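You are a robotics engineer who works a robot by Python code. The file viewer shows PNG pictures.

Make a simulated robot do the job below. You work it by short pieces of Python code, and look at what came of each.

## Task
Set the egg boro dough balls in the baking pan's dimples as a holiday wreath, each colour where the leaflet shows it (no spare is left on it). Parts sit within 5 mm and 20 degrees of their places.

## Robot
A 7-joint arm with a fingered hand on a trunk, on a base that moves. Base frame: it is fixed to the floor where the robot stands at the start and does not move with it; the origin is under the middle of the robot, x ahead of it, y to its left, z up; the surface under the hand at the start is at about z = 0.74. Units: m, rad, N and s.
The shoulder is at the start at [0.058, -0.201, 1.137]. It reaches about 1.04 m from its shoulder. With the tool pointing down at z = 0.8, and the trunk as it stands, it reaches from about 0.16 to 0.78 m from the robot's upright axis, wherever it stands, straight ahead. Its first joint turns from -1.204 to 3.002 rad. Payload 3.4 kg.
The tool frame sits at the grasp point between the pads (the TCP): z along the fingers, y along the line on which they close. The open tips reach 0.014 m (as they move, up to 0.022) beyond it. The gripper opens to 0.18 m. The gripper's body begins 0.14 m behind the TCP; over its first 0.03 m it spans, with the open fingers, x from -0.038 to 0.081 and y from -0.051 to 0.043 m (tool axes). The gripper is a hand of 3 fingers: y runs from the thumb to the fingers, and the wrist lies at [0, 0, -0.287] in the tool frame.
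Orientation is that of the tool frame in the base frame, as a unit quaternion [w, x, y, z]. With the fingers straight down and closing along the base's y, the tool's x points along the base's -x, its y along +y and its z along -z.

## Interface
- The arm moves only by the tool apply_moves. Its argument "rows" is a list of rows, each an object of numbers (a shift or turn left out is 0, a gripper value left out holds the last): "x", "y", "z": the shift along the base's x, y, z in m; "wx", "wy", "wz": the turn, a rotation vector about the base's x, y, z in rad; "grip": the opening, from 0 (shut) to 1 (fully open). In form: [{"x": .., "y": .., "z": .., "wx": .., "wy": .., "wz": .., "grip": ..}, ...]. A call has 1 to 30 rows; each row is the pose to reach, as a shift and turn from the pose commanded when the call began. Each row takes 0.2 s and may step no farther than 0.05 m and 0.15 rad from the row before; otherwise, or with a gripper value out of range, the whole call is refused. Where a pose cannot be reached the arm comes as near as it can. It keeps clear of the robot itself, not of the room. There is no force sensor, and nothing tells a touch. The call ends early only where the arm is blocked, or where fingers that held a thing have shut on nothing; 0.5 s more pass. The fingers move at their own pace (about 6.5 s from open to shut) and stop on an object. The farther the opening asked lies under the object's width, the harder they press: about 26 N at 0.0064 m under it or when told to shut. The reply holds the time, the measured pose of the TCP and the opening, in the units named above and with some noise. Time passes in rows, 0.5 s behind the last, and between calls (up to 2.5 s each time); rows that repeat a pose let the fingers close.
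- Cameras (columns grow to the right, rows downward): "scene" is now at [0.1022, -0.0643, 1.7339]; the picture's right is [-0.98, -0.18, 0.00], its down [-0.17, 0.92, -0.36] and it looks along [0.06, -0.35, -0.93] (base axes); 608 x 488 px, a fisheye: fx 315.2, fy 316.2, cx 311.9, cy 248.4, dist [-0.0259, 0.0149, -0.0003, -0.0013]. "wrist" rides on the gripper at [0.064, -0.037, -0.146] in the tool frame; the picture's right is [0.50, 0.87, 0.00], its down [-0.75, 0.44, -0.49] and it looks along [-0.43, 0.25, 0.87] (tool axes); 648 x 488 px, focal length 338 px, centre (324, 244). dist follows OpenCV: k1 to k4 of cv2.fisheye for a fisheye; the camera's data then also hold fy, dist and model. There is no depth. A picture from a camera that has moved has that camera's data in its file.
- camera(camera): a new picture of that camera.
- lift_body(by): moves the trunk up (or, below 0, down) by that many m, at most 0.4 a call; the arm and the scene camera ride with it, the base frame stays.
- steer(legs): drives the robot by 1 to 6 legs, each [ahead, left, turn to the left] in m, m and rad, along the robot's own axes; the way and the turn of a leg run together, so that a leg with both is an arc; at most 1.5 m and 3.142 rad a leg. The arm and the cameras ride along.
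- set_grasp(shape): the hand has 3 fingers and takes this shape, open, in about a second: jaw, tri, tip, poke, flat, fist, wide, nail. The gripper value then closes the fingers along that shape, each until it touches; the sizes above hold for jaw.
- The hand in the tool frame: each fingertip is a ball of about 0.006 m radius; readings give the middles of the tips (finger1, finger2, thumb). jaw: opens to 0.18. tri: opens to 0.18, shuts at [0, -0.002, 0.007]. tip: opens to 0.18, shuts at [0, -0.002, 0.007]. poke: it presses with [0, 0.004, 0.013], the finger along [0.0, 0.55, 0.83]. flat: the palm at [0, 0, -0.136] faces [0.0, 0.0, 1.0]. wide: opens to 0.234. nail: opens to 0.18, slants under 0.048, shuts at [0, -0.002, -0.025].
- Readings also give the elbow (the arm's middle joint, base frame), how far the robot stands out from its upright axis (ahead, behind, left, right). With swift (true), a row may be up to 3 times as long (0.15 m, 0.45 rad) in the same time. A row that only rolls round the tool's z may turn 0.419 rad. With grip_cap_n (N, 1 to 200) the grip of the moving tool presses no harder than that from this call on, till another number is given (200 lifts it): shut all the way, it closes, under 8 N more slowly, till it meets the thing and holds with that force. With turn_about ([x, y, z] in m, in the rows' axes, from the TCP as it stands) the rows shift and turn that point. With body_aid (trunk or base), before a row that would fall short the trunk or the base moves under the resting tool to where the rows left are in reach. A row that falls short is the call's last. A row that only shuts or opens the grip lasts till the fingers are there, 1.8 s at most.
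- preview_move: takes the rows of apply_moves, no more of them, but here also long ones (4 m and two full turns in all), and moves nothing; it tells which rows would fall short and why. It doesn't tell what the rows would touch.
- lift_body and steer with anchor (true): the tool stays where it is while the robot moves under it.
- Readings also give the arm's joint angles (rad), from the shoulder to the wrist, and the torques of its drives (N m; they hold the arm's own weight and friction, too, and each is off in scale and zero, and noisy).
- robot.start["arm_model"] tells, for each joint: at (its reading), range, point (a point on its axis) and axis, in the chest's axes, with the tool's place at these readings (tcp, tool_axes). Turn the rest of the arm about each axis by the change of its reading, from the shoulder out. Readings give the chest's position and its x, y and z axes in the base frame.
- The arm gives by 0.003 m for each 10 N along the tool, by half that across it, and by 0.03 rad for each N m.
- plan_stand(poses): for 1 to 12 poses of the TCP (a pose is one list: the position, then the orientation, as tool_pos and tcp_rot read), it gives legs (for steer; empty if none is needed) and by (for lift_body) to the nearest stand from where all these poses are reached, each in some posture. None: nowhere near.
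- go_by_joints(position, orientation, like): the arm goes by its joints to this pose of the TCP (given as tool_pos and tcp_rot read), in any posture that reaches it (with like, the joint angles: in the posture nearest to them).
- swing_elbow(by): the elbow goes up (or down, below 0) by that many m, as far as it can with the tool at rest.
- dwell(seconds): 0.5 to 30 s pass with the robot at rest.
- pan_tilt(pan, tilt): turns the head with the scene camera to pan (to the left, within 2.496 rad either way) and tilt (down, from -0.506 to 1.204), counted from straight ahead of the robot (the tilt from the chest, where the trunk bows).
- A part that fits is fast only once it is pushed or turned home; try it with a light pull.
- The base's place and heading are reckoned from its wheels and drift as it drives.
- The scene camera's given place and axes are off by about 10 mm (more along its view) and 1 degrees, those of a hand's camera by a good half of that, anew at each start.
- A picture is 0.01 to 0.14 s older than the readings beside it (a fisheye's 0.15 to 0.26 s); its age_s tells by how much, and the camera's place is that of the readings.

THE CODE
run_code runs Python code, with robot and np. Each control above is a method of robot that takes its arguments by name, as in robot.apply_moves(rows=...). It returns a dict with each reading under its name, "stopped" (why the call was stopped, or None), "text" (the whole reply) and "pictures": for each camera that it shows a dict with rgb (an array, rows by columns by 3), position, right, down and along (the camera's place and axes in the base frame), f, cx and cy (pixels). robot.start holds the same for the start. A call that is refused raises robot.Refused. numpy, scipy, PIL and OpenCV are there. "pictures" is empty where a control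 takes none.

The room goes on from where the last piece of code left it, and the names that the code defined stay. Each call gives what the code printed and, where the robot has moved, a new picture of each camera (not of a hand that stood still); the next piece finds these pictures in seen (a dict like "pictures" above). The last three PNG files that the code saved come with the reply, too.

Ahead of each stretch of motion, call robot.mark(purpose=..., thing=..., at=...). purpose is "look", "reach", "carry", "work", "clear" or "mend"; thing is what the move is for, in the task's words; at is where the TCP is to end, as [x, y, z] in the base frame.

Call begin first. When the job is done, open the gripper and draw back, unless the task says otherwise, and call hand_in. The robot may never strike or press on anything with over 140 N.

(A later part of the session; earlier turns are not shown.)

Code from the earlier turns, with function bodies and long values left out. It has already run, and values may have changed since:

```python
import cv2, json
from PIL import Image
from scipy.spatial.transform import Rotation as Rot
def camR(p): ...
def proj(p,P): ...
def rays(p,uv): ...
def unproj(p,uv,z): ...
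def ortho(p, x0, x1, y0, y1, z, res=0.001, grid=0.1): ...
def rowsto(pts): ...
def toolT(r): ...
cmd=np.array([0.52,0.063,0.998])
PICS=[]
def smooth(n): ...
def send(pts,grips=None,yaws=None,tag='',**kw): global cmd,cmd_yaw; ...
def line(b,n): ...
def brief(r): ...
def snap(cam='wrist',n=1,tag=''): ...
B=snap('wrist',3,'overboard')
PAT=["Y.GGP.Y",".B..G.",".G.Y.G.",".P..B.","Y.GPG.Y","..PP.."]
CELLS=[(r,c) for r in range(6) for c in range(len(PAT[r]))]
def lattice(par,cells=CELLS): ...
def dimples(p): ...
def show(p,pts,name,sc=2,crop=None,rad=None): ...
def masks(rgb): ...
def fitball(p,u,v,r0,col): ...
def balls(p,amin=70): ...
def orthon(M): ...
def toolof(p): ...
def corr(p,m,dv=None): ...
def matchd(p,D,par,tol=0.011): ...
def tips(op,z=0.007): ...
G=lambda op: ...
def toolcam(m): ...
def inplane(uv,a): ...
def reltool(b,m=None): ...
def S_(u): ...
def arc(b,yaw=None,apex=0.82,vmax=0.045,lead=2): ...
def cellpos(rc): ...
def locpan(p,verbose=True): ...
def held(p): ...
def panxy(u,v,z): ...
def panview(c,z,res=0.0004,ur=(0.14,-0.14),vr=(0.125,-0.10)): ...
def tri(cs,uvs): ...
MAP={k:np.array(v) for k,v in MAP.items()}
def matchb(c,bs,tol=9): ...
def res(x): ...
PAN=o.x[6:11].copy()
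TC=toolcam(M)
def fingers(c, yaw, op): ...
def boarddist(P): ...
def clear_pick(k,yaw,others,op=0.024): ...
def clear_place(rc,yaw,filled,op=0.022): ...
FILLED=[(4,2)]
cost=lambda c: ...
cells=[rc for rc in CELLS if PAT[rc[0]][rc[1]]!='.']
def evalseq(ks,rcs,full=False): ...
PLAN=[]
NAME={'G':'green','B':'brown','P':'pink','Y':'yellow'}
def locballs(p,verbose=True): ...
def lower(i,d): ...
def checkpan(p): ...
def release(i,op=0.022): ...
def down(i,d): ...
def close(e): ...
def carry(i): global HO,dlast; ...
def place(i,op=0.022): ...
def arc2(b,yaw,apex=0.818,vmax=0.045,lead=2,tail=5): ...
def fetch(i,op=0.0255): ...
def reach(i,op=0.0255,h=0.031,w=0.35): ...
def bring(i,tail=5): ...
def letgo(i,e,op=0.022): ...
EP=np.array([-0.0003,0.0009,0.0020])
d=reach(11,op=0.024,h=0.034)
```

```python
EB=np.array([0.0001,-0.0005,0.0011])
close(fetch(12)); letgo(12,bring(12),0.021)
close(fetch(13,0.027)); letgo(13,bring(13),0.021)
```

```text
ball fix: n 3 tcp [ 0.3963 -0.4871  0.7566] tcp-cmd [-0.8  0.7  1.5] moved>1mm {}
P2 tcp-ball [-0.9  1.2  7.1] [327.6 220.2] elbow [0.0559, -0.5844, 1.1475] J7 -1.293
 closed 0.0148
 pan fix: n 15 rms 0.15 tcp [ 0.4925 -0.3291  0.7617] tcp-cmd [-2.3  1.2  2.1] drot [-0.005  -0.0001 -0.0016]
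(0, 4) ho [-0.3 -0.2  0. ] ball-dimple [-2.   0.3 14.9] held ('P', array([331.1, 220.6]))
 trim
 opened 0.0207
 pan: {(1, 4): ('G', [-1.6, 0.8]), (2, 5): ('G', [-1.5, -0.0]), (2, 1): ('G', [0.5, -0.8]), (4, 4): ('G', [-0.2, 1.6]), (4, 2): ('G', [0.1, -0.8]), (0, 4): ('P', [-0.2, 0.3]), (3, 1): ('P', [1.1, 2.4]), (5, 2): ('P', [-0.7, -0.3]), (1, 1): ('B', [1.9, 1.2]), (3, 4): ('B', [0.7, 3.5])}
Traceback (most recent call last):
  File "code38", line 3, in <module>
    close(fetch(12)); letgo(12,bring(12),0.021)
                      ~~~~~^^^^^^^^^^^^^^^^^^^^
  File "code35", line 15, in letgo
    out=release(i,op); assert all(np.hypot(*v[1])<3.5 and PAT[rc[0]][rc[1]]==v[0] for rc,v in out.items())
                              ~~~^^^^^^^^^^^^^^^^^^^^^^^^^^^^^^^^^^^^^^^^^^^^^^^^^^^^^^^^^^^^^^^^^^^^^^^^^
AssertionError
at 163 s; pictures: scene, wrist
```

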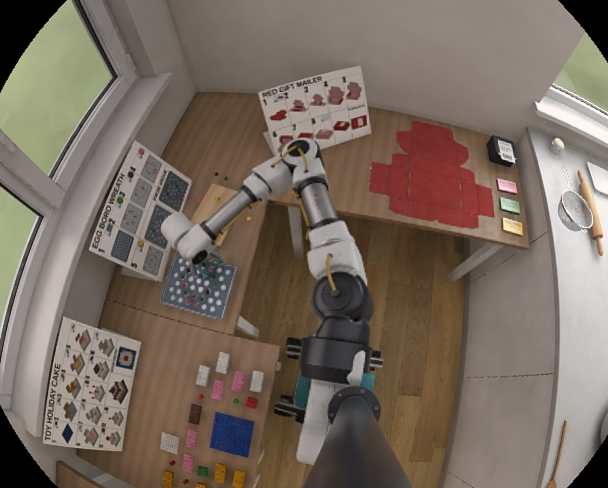

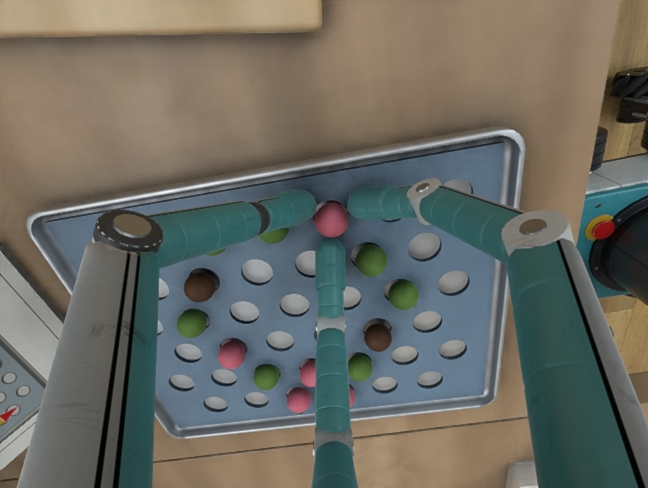

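```python
CACHE={}
def panobs(p):
    if id(p) not in CACHE:
        t,c,n=locpan(p,False); L=lattice(PAN); out={}
        for b in balls(p):
            P=unproj(c,[b['uv']],PAN[2]+0.0055)[0]; d=np.linalg.norm((L-P)[:,:2],axis=1); j=d.argmin()
            if d[j]<0.012 and b['n']>=42: out[CELLS[j]]=b
        CACHE[id(p)]=(c,n,out)
    return CACHE[id(p)]
def survey(ps):
    for rc in FILLED:
        ob=[(c,o[rc]) for c,n,o in map(panobs,ps) if rc in o and n>=6]
        if len(ob)<2: print(rc,'views',len(ob)); continue
        P=tri([c for c,b in ob],[b['uv'] for c,b in ob]); print(rc,PAT[rc[0]][rc[1]],set(b['col'] for c,b in ob),len(ob),((P-cellpos(rc))*1000).round(1),'maxres px',round(max(np.linalg.norm(proj(c,P)[0]-b['uv']) for c,b in ob),2))
survey([p for p in PICS if p['tag']=='released'])
```

```text
(4, 2) G {'G'} 12 [ 0.1 -1.5  5.7] maxres px 0.42
(4, 4) G {'G'} 7 [0.  1.2 4.9] maxres px 1.48
(1, 4) G {'G'} 6 [-1.4  0.5  5.8] maxres px 0.48
(2, 5) G {'G'} 4 [-1.2 -0.4  5.9] maxres px 0.4
(0, 3) G {'G'} 8 [-0.9 -1.5  5.4] maxres px 0.51
(0, 2) G {'G'} 6 [ 0.3 -0.2  5.3] maxres px 0.42
(2, 1) G {'G'} 5 [ 0.7 -0.9  5.2] maxres px 0.65
(1, 1) B {'B'} 4 [1.7 0.8 5.2] maxres px 1.65
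(3, 4) B {'B'} 6 [0.9 2.5 6.3] maxres px 0.53
(5, 3) P {'P'} 3 [-0.3  1.4  5.8] maxres px 0.21
(3, 1) P {'P'} 3 [0.9 2.  5.6] maxres px 0.19
(5, 2) P {'P'} 3 [-0.9 -1.3  6. ] maxres px 0.24
(4, 3) views 1
(0, 4) views 1
at 163 s; pictures: none, as the robot has not moved
```

```python
def letgo(i,e,op=0.022):
    assert np.linalg.norm(e[:2])<0.0035 and e[2]<0.017
    if np.linalg.norm(e[:2])>0.0016: print(' trim'); send([cmd-np.r_[0.85*e[:2],0]],tag='trim')
    out=release(i,op); assert all(np.hypot(*v[1])<4 and PAT[rc[0]][rc[1]]==v[0] for rc,v in out.items())
EP=np.array([-0.0008,0.0009,0.0020]); EB=np.array([0.0,0.0,0.0012])
close(fetch(13,0.027)); letgo(13,bring(13),0.021)
close(fetch(14,0.027)); letgo(14,bring(14),0.021)
```

```text
ball fix: n 6 tcp [ 0.5451 -0.5898  0.7689] tcp-cmd [-0.7 -0.3  1.7] moved>1mm {}
Y3 tcp-ball [-0.6 -0.3  7.2] [329.5 221.5] elbow [0.1771, -0.5636, 1.1084] J7 -2.089
 closed 0.0154
 pan fix: n 7 rms 0.09 tcp [ 0.6194 -0.3321  0.7608] tcp-cmd [-0.1  2.6  1.2] drot [-0.001   0.0001  0.0002]
(0, 0) ho [ 0.1 -0.5  0. ] ball-dimple [ 0.7  1.7 14. ] held ('Y', array([330.1, 219.2]))
 trim
 opened 0.0208
 pan: {(0, 3): ('G', [-1.2, -1.2]), (2, 1): ('G', [0.5, -0.8]), (4, 2): ('G', [-0.1, -0.7]), (0, 0): ('Y', [-0.5, -1.0]), (0, 4): ('P', [0.6, -0.4]), (3, 1): ('P', [0.7, 2.3]), (5, 2): ('P', [-0.9, -0.3]), (1, 1): ('B', [1.7, 1.3])}
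 ball fix: n 2 tcp [ 0.6086 -0.4607  0.7681] tcp-cmd [0.5 1.3 1. ] moved>1mm {}
Y5 tcp-ball [0.5 1.2 6.5] [330.6 218.8] elbow [0.2443, -0.5352, 1.0887] J7 -1.738
 closed 0.0137
 pan fix: n 7 rms 0.23 tcp [ 0.6231 -0.2245  0.7621] tcp-cmd [-0.4  2.5  2.5] drot [-0.0014  0.0005  0.0003]
(4, 0) ho [ 0.3 -0.4  0. ] ball-dimple [ 0.4  1.6 15.3] held ('Y', array([329.2, 219.9]))
 trim
 opened 0.0194
 pan: {(2, 1): ('G', [0.5, -0.7]), (4, 4): ('G', [-0.6, 1.5]), (4, 2): ('G', [-0.2, -1.0]), (4, 0): ('Y', [1.4, -0.3]), (3, 1): ('P', [0.7, 2.1]), (4, 3): ('P', [-0.8, 1.3]), (5, 3): ('P', [-0.7, 1.8]), (3, 4): ('B', [0.1, 2.8])}
at 182 s; pictures: scene, wrist
```

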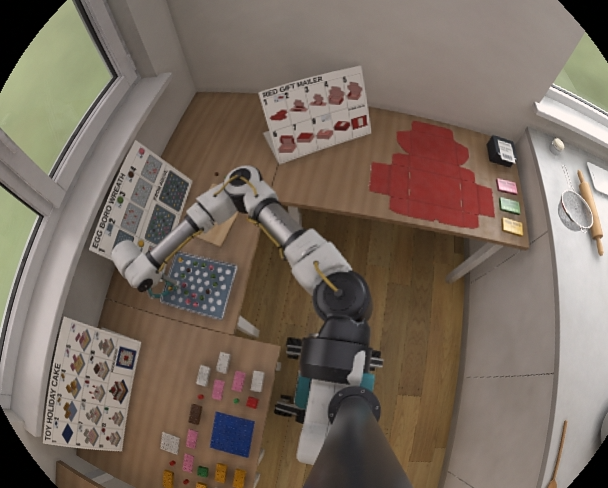

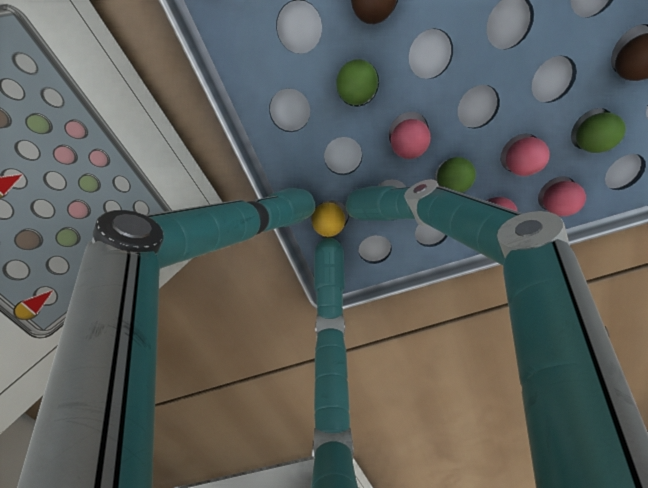

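```python
def setE(i):
    global EB,EP
    a=np.array([0.0015,0.0003,0])
    EB=np.array([-0.0012,-0.0006,0.0012])+Rot.from_rotvec([0,0,PLAN[i][1]]).apply(a)
    EP=np.array([-0.0020,0.0005,0.0020])+Rot.from_rotvec([0,0,PLAN[i][3]]).apply(a)
setE(15); close(fetch(15,0.027)); letgo(15,bring(15),0.022)
setE(16); close(fetch(16,0.027)); letgo(16,bring(16),0.021)
```

```text
ball fix: n 3 tcp [ 0.53   -0.4798  0.7685] tcp-cmd [-1.5  0.   1.4] moved>1mm {}
Y4 tcp-ball [-1.3 -0.6  6.9] [328.5 222.9] elbow [0.1725, -0.5654, 1.1087] J7 -1.695
 closed 0.0141
 pan fix: n 13 rms 0.21 tcp [ 0.5262 -0.2775  0.7618] tcp-cmd [-2.4  1.   2.2] drot [-0.0047  0.0002 -0.0026]
(2, 3) ho [-0.  -0.1  0. ] ball-dimple [-1.3 -0.7 15. ] held ('Y', array([330. , 220.7]))
 opened 0.0188
 pan: {(0, 3): ('G', [-0.7, -0.6]), (0, 2): ('G', [0.1, 0.1]), (1, 4): ('G', [-1.7, 0.9]), (2, 5): ('G', [-1.5, 0.1]), (4, 4): ('G', [-0.4, 1.5]), (4, 2): ('G', [0.0, -0.9]), (0, 0): ('Y', [-0.0, -1.1]), (2, 3): ('Y', [-1.3, -0.9]), (4, 0): ('Y', [1.6, -0.2]), (0, 4): ('P', [-0.4, 0.3]), (3, 1): ('P', [1.0, 2.4]), (4, 3): ('P', [-0.3, 1.5]), (5, 3): ('P', [-0.5, 1.9]), (1, 1): ('B', [2.0, 1.1]), (3, 4): ('B', [0.5, 3.3])}
 ball fix: n 2 tcp [ 0.5177 -0.5473  0.7693] tcp-cmd [-0.5  0.7  2.1] moved>1mm {}
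Y2 tcp-ball [ 0.1 -0.   7.6] [330.6 220.3] elbow [0.1533, -0.5766, 1.1117] J7 -2.121
 closed 0.0134
 pan fix: n 7 rms 0.17 tcp [ 0.4321 -0.3276  0.7622] tcp-cmd [-1.5  0.7  2.6] drot [-0.0016 -0.0009 -0.001 ]
(0, 6) ho [ 0.2 -0.8  0. ] ball-dimple [ 0.3 -1.3 15.4] held ('Y', array([331.9, 220.3]))
 opened 0.0208
 pan: {(0, 2): ('G', [-0.4, -0.6]), (0, 3): ('G', [-1.1, -1.3]), (2, 1): ('G', [0.5, -0.8]), (2, 5): ('G', [-1.4, -0.0]), (4, 4): ('G', [-0.2, 1.7]), (0, 6): ('Y', [-1.6, -0.9]), (0, 4): ('P', [-0.3, 0.2]), (3, 1): ('P', [1.1, 2.4]), (1, 1): ('B', [2.0, 1.3]), (3, 4): ('B', [0.7, 3.5])}
at 201 s; pictures: scene, wrist
```

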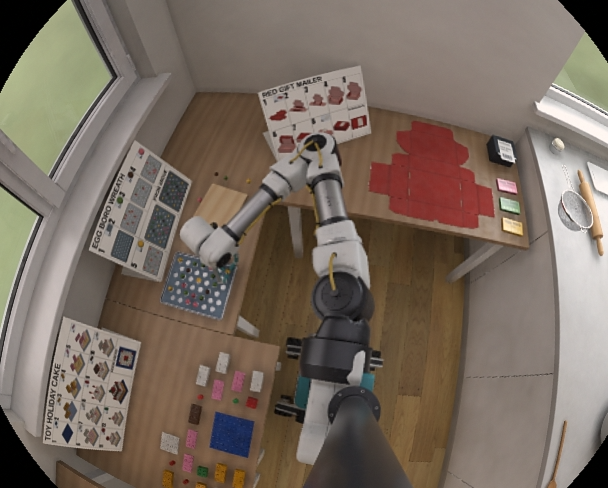

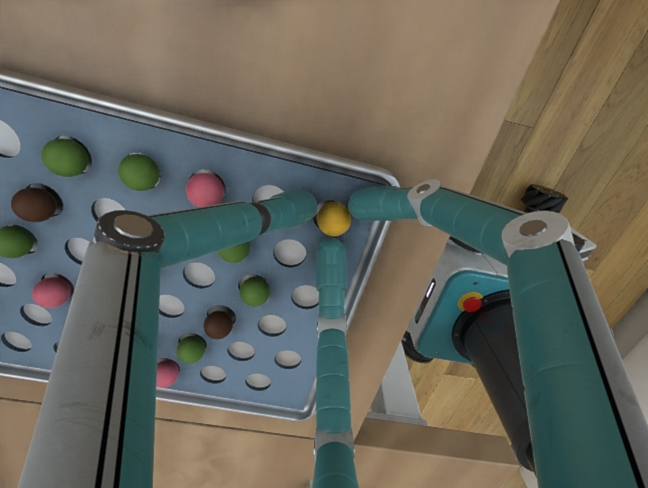

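```python
setE(17); EB[2]=0.0016; EP[2]=0.0023
close(fetch(17,0.027)); letgo(17,bring(17),0.021)
```

```text
ball fix: n 1 tcp [ 0.4059 -0.5336  0.7565] tcp-cmd [-2.9 -0.2  1.9] moved>1mm {}
Y1 tcp-ball [-1.8 -1.2  7. ] [326.4 222.1] elbow [0.057, -0.5851, 1.1475] J7 -2.386
 closed 0.0135
 pan fix: n 7 rms 0.27 tcp [ 0.4343 -0.2209  0.7616] tcp-cmd [-3.   1.5  2.3] drot [-0.0025  0.     -0.0009]
(4, 6) ho [0.7 1.1 0. ] ball-dimple [-1.1 -0.5 14.8] held ('Y', array([328. , 222.8]))
 opened 0.0192
 pan: {(1, 4): ('G', [-1.5, 0.4]), (2, 5): ('G', [-0.7, -0.4]), (4, 2): ('G', [0.3, -1.0]), (4, 4): ('G', [-0.2, 1.7]), (2, 3): ('Y', [-1.2, -1.3]), (4, 6): ('Y', [-0.3, -0.0]), (4, 3): ('P', [0.4, 1.4]), (3, 4): ('B', [0.8, 3.0])}
at 211 s; pictures: scene, wrist
```

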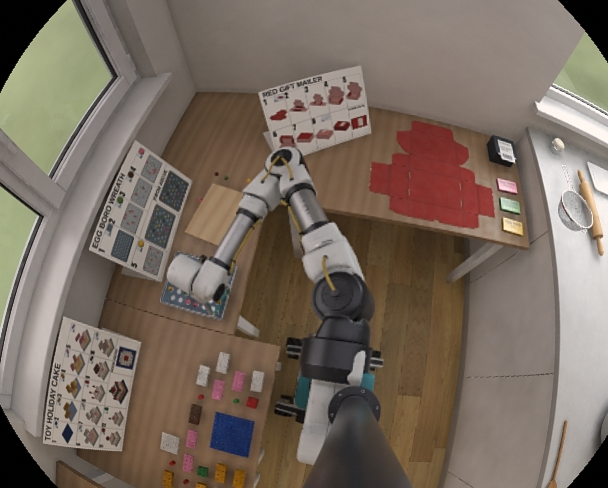

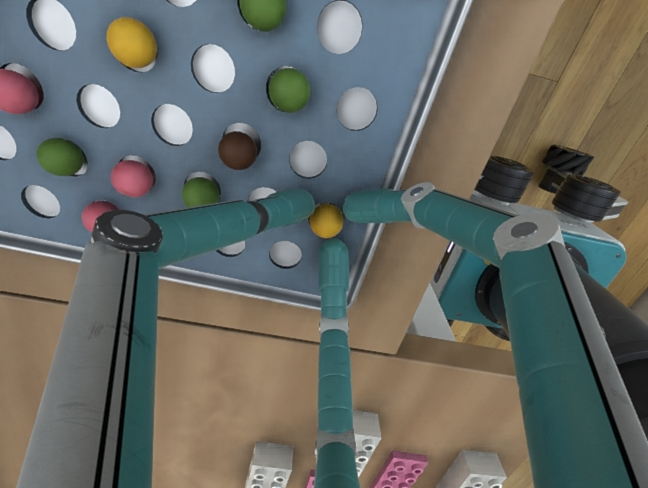

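```python
end=np.array([0.532,-0.31,0.935]); robot.mark(purpose='clear',thing='baking pan',at=end.tolist())
a=cmd.copy(); n=16
pts=[np.r_[a[:2]+(end-a)[:2]*S_((i-4)/(n-4)),a[2]+(end-a)[2]*S_(i/14)] for i in range(1,n+1)]
r=send(pts,grips=[None]*4+[0.75]*(n-4),tag='retreat'); brief(r)
```

```text
t 214.3 pos [0.5322, -0.3086, 0.9351] q [-0.001, -0.593, 0.805, 0.002] open 0.1362 elbow [0.2539, -0.533, 1.1398] J [1.655, 1.115, -1.272, 2.08, 1.681, -1.81, -1.864] tips [[0.0644, 0.0369, 0.0079], [-0.0629, 0.0361, 0.0082], [-0.0004, -0.0736, 0.0085]]
at 214 s; pictures: scene, wrist
```

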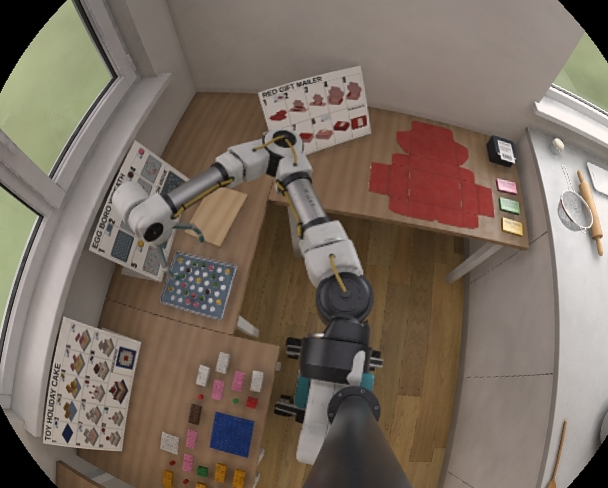

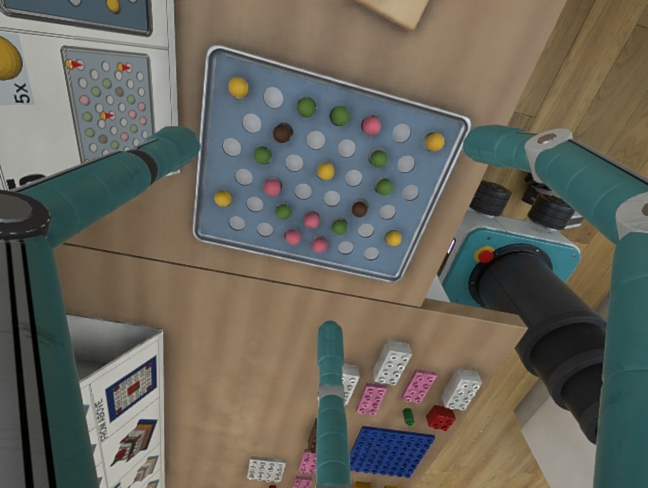

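```python
Z=snap('wrist',3,'final'); t,c,n=locpan(Z); out=checkpan(Z)
print(len(out), all(rc in out and out[rc][0]==PAT[rc[0]][rc[1]] for rc in cells), max(np.hypot(*v[1]) for v in out.values()))
survey([p for p in PICS if p['tag'] in('released','final')])
top=np.rot90(panview(c,0.005,0.0004,(0.14,-0.14),(0.125,-0.10)),1)
src=np.float32([[549,801],[359,741],[409,629],[581,691]])/2-0.25; k=78; h=k*0.866
Hh=cv2.getPerspectiveTransform(src,np.float32([[116,115],[116+6*k,115],[116+6*k,115+4*h],[116,115+4*h]]))
Image.fromarray(np.hstack([top,cv2.warpPerspective(B['rgb'],Hh,(top.shape[1],top.shape[0]),flags=cv2.INTER_CUBIC)])).save('a.png')
Image.fromarray(ortho(snap('scene',3),0.2,0.8,-0.9,0.2,0.745,0.0009,0.1)).save('b.png')
```

```text
pan fix: n 20 rms 0.15 tcp [ 0.5316 -0.3085  0.9375] tcp-cmd [-0.4  1.5  2.5] drot [-0.0025  0.001  -0.0005]
 pan: {(0, 2): ('G', [-0.1, -0.3]), (0, 3): ('G', [-0.3, -0.8]), (2, 1): ('G', [0.3, -0.7]), (1, 4): ('G', [-1.7, 0.7]), (2, 5): ('G', [-1.4, -0.3]), (4, 2): ('G', [-0.1, -0.9]), (4, 4): ('G', [-0.4, 1.4]), (0, 0): ('Y', [-0.6, -1.1]), (0, 6): ('Y', [-1.8, -1.1]), (2, 3): ('Y', [-1.5, -1.1]), (4, 0): ('Y', [1.2, -0.1]), (4, 6): ('Y', [-0.3, -0.2]), (0, 4): ('P', [-0.5, 0.0]), (3, 1): ('P', [0.7, 2.2]), (4, 3): ('P', [-0.4, 1.3]), (5, 2): ('P', [-1.0, -0.6]), (5, 3): ('P', [-0.6, 1.8]), (1, 1): ('B', [1.3, 0.9]), (3, 4): ('B', [0.4, 3.0])}
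19 True 3.026549190084311
(4, 2) G {'G'} 17 [-0.  -1.4  5.8] maxres px 0.62
(4, 4) G {'G'} 11 [-0.2  1.1  5.5] maxres px 2.38
(1, 4) G {'G'} 8 [-1.4  0.5  6. ] maxres px 0.66
(2, 5) G {'G'} 7 [-1.2 -0.5  5.8] maxres px 0.99
(0, 3) G {'G'} 12 [-0.9 -1.3  5.6] maxres px 1.64
(0, 2) G {'G'} 9 [ 0.2 -0.2  5.2] maxres px 1.39
(2, 1) G {'G'} 9 [ 0.5 -0.9  5.3] maxres px 0.7
(1, 1) B {'B'} 7 [1.6 0.8 5.6] maxres px 1.8
(3, 4) B {'B'} 11 [0.8 2.5 6.3] maxres px 0.93
(5, 3) P {'P'} 6 [-0.4  1.4  5.8] maxres px 0.24
(3, 1) P {'P'} 8 [0.8 1.9 5.7] maxres px 0.37
(5, 2) P {'P'} 5 [-0.8 -1.2  5.9] maxres px 0.34
(4, 3) P {'P'} 4 [-0.3  0.8  6.5] maxres px 0.17
(0, 4) P {'P'} 5 [-0.3  0.3  4.5] maxres px 1.06
(0, 0) Y {'Y'} 3 [-0.6 -1.2  5.8] maxres px 0.19
(4, 0) Y {'Y'} 3 [ 1.3 -0.4  5.6] maxres px 0.17
(2, 3) Y {'Y'} 3 [-1.4 -1.3  6. ] maxres px 0.28
(0, 6) Y {'Y'} 2 [-1.5 -1.2  6. ] maxres px 0.02
(4, 6) Y {'Y'} 2 [-0.2 -0.3  5.5] maxres px 0.15
at 214 s; pictures: a.png, b.png
```

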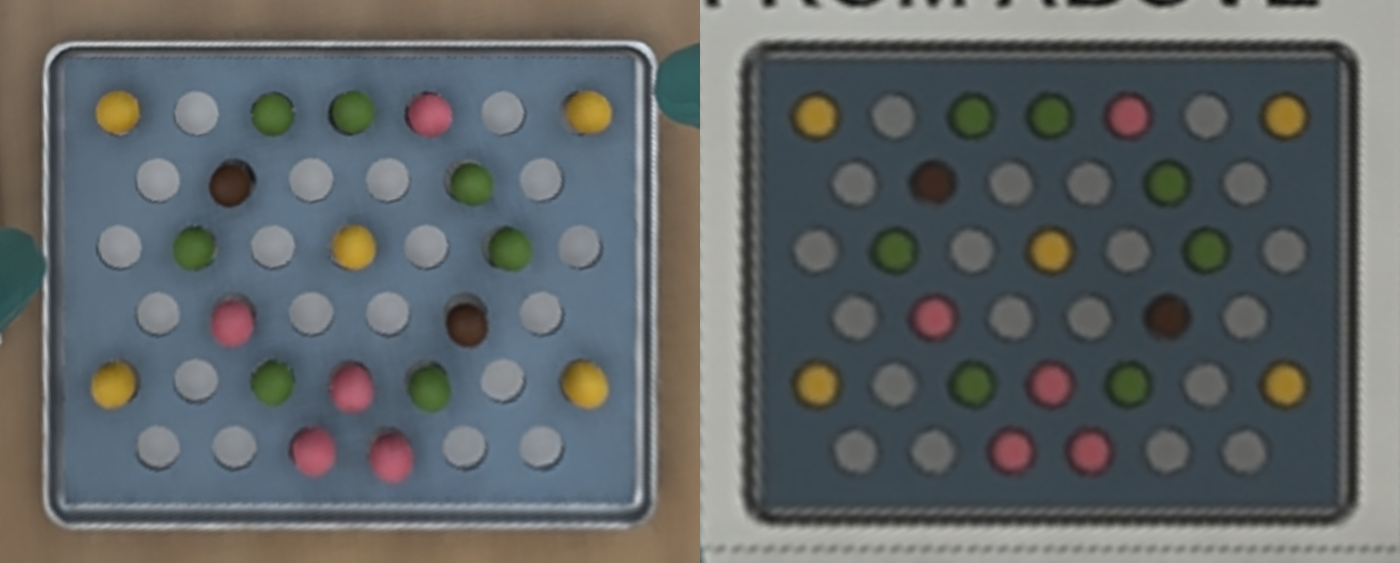

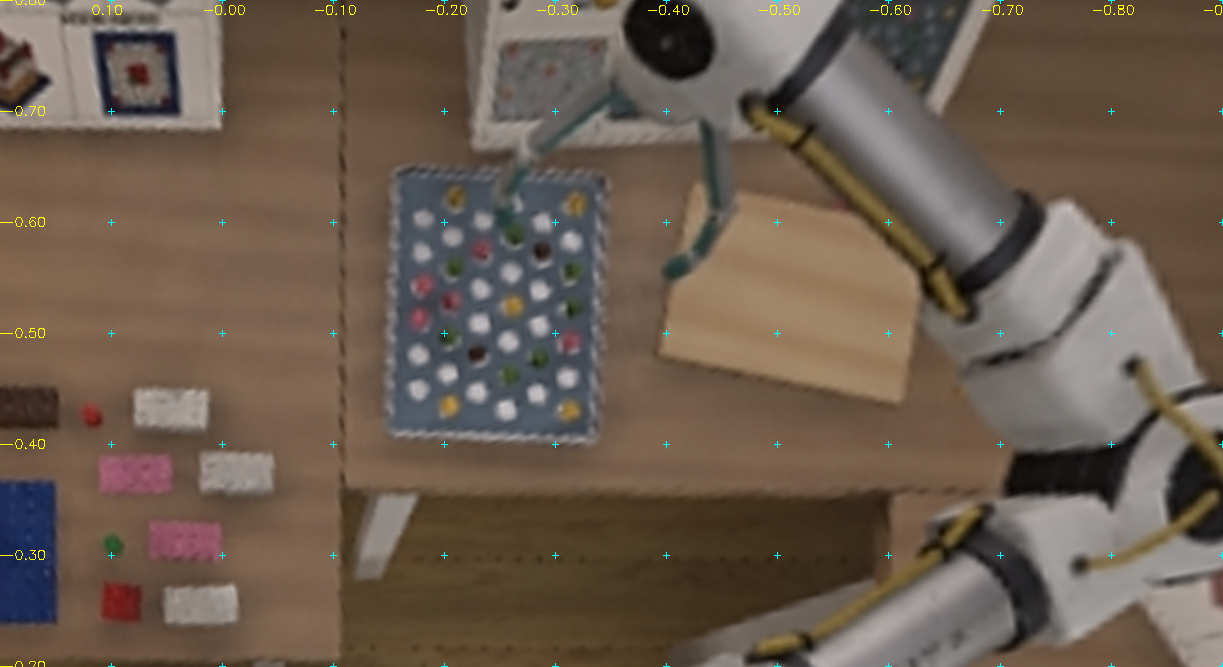

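Request:
hand_in()

```text
Handed in.
```

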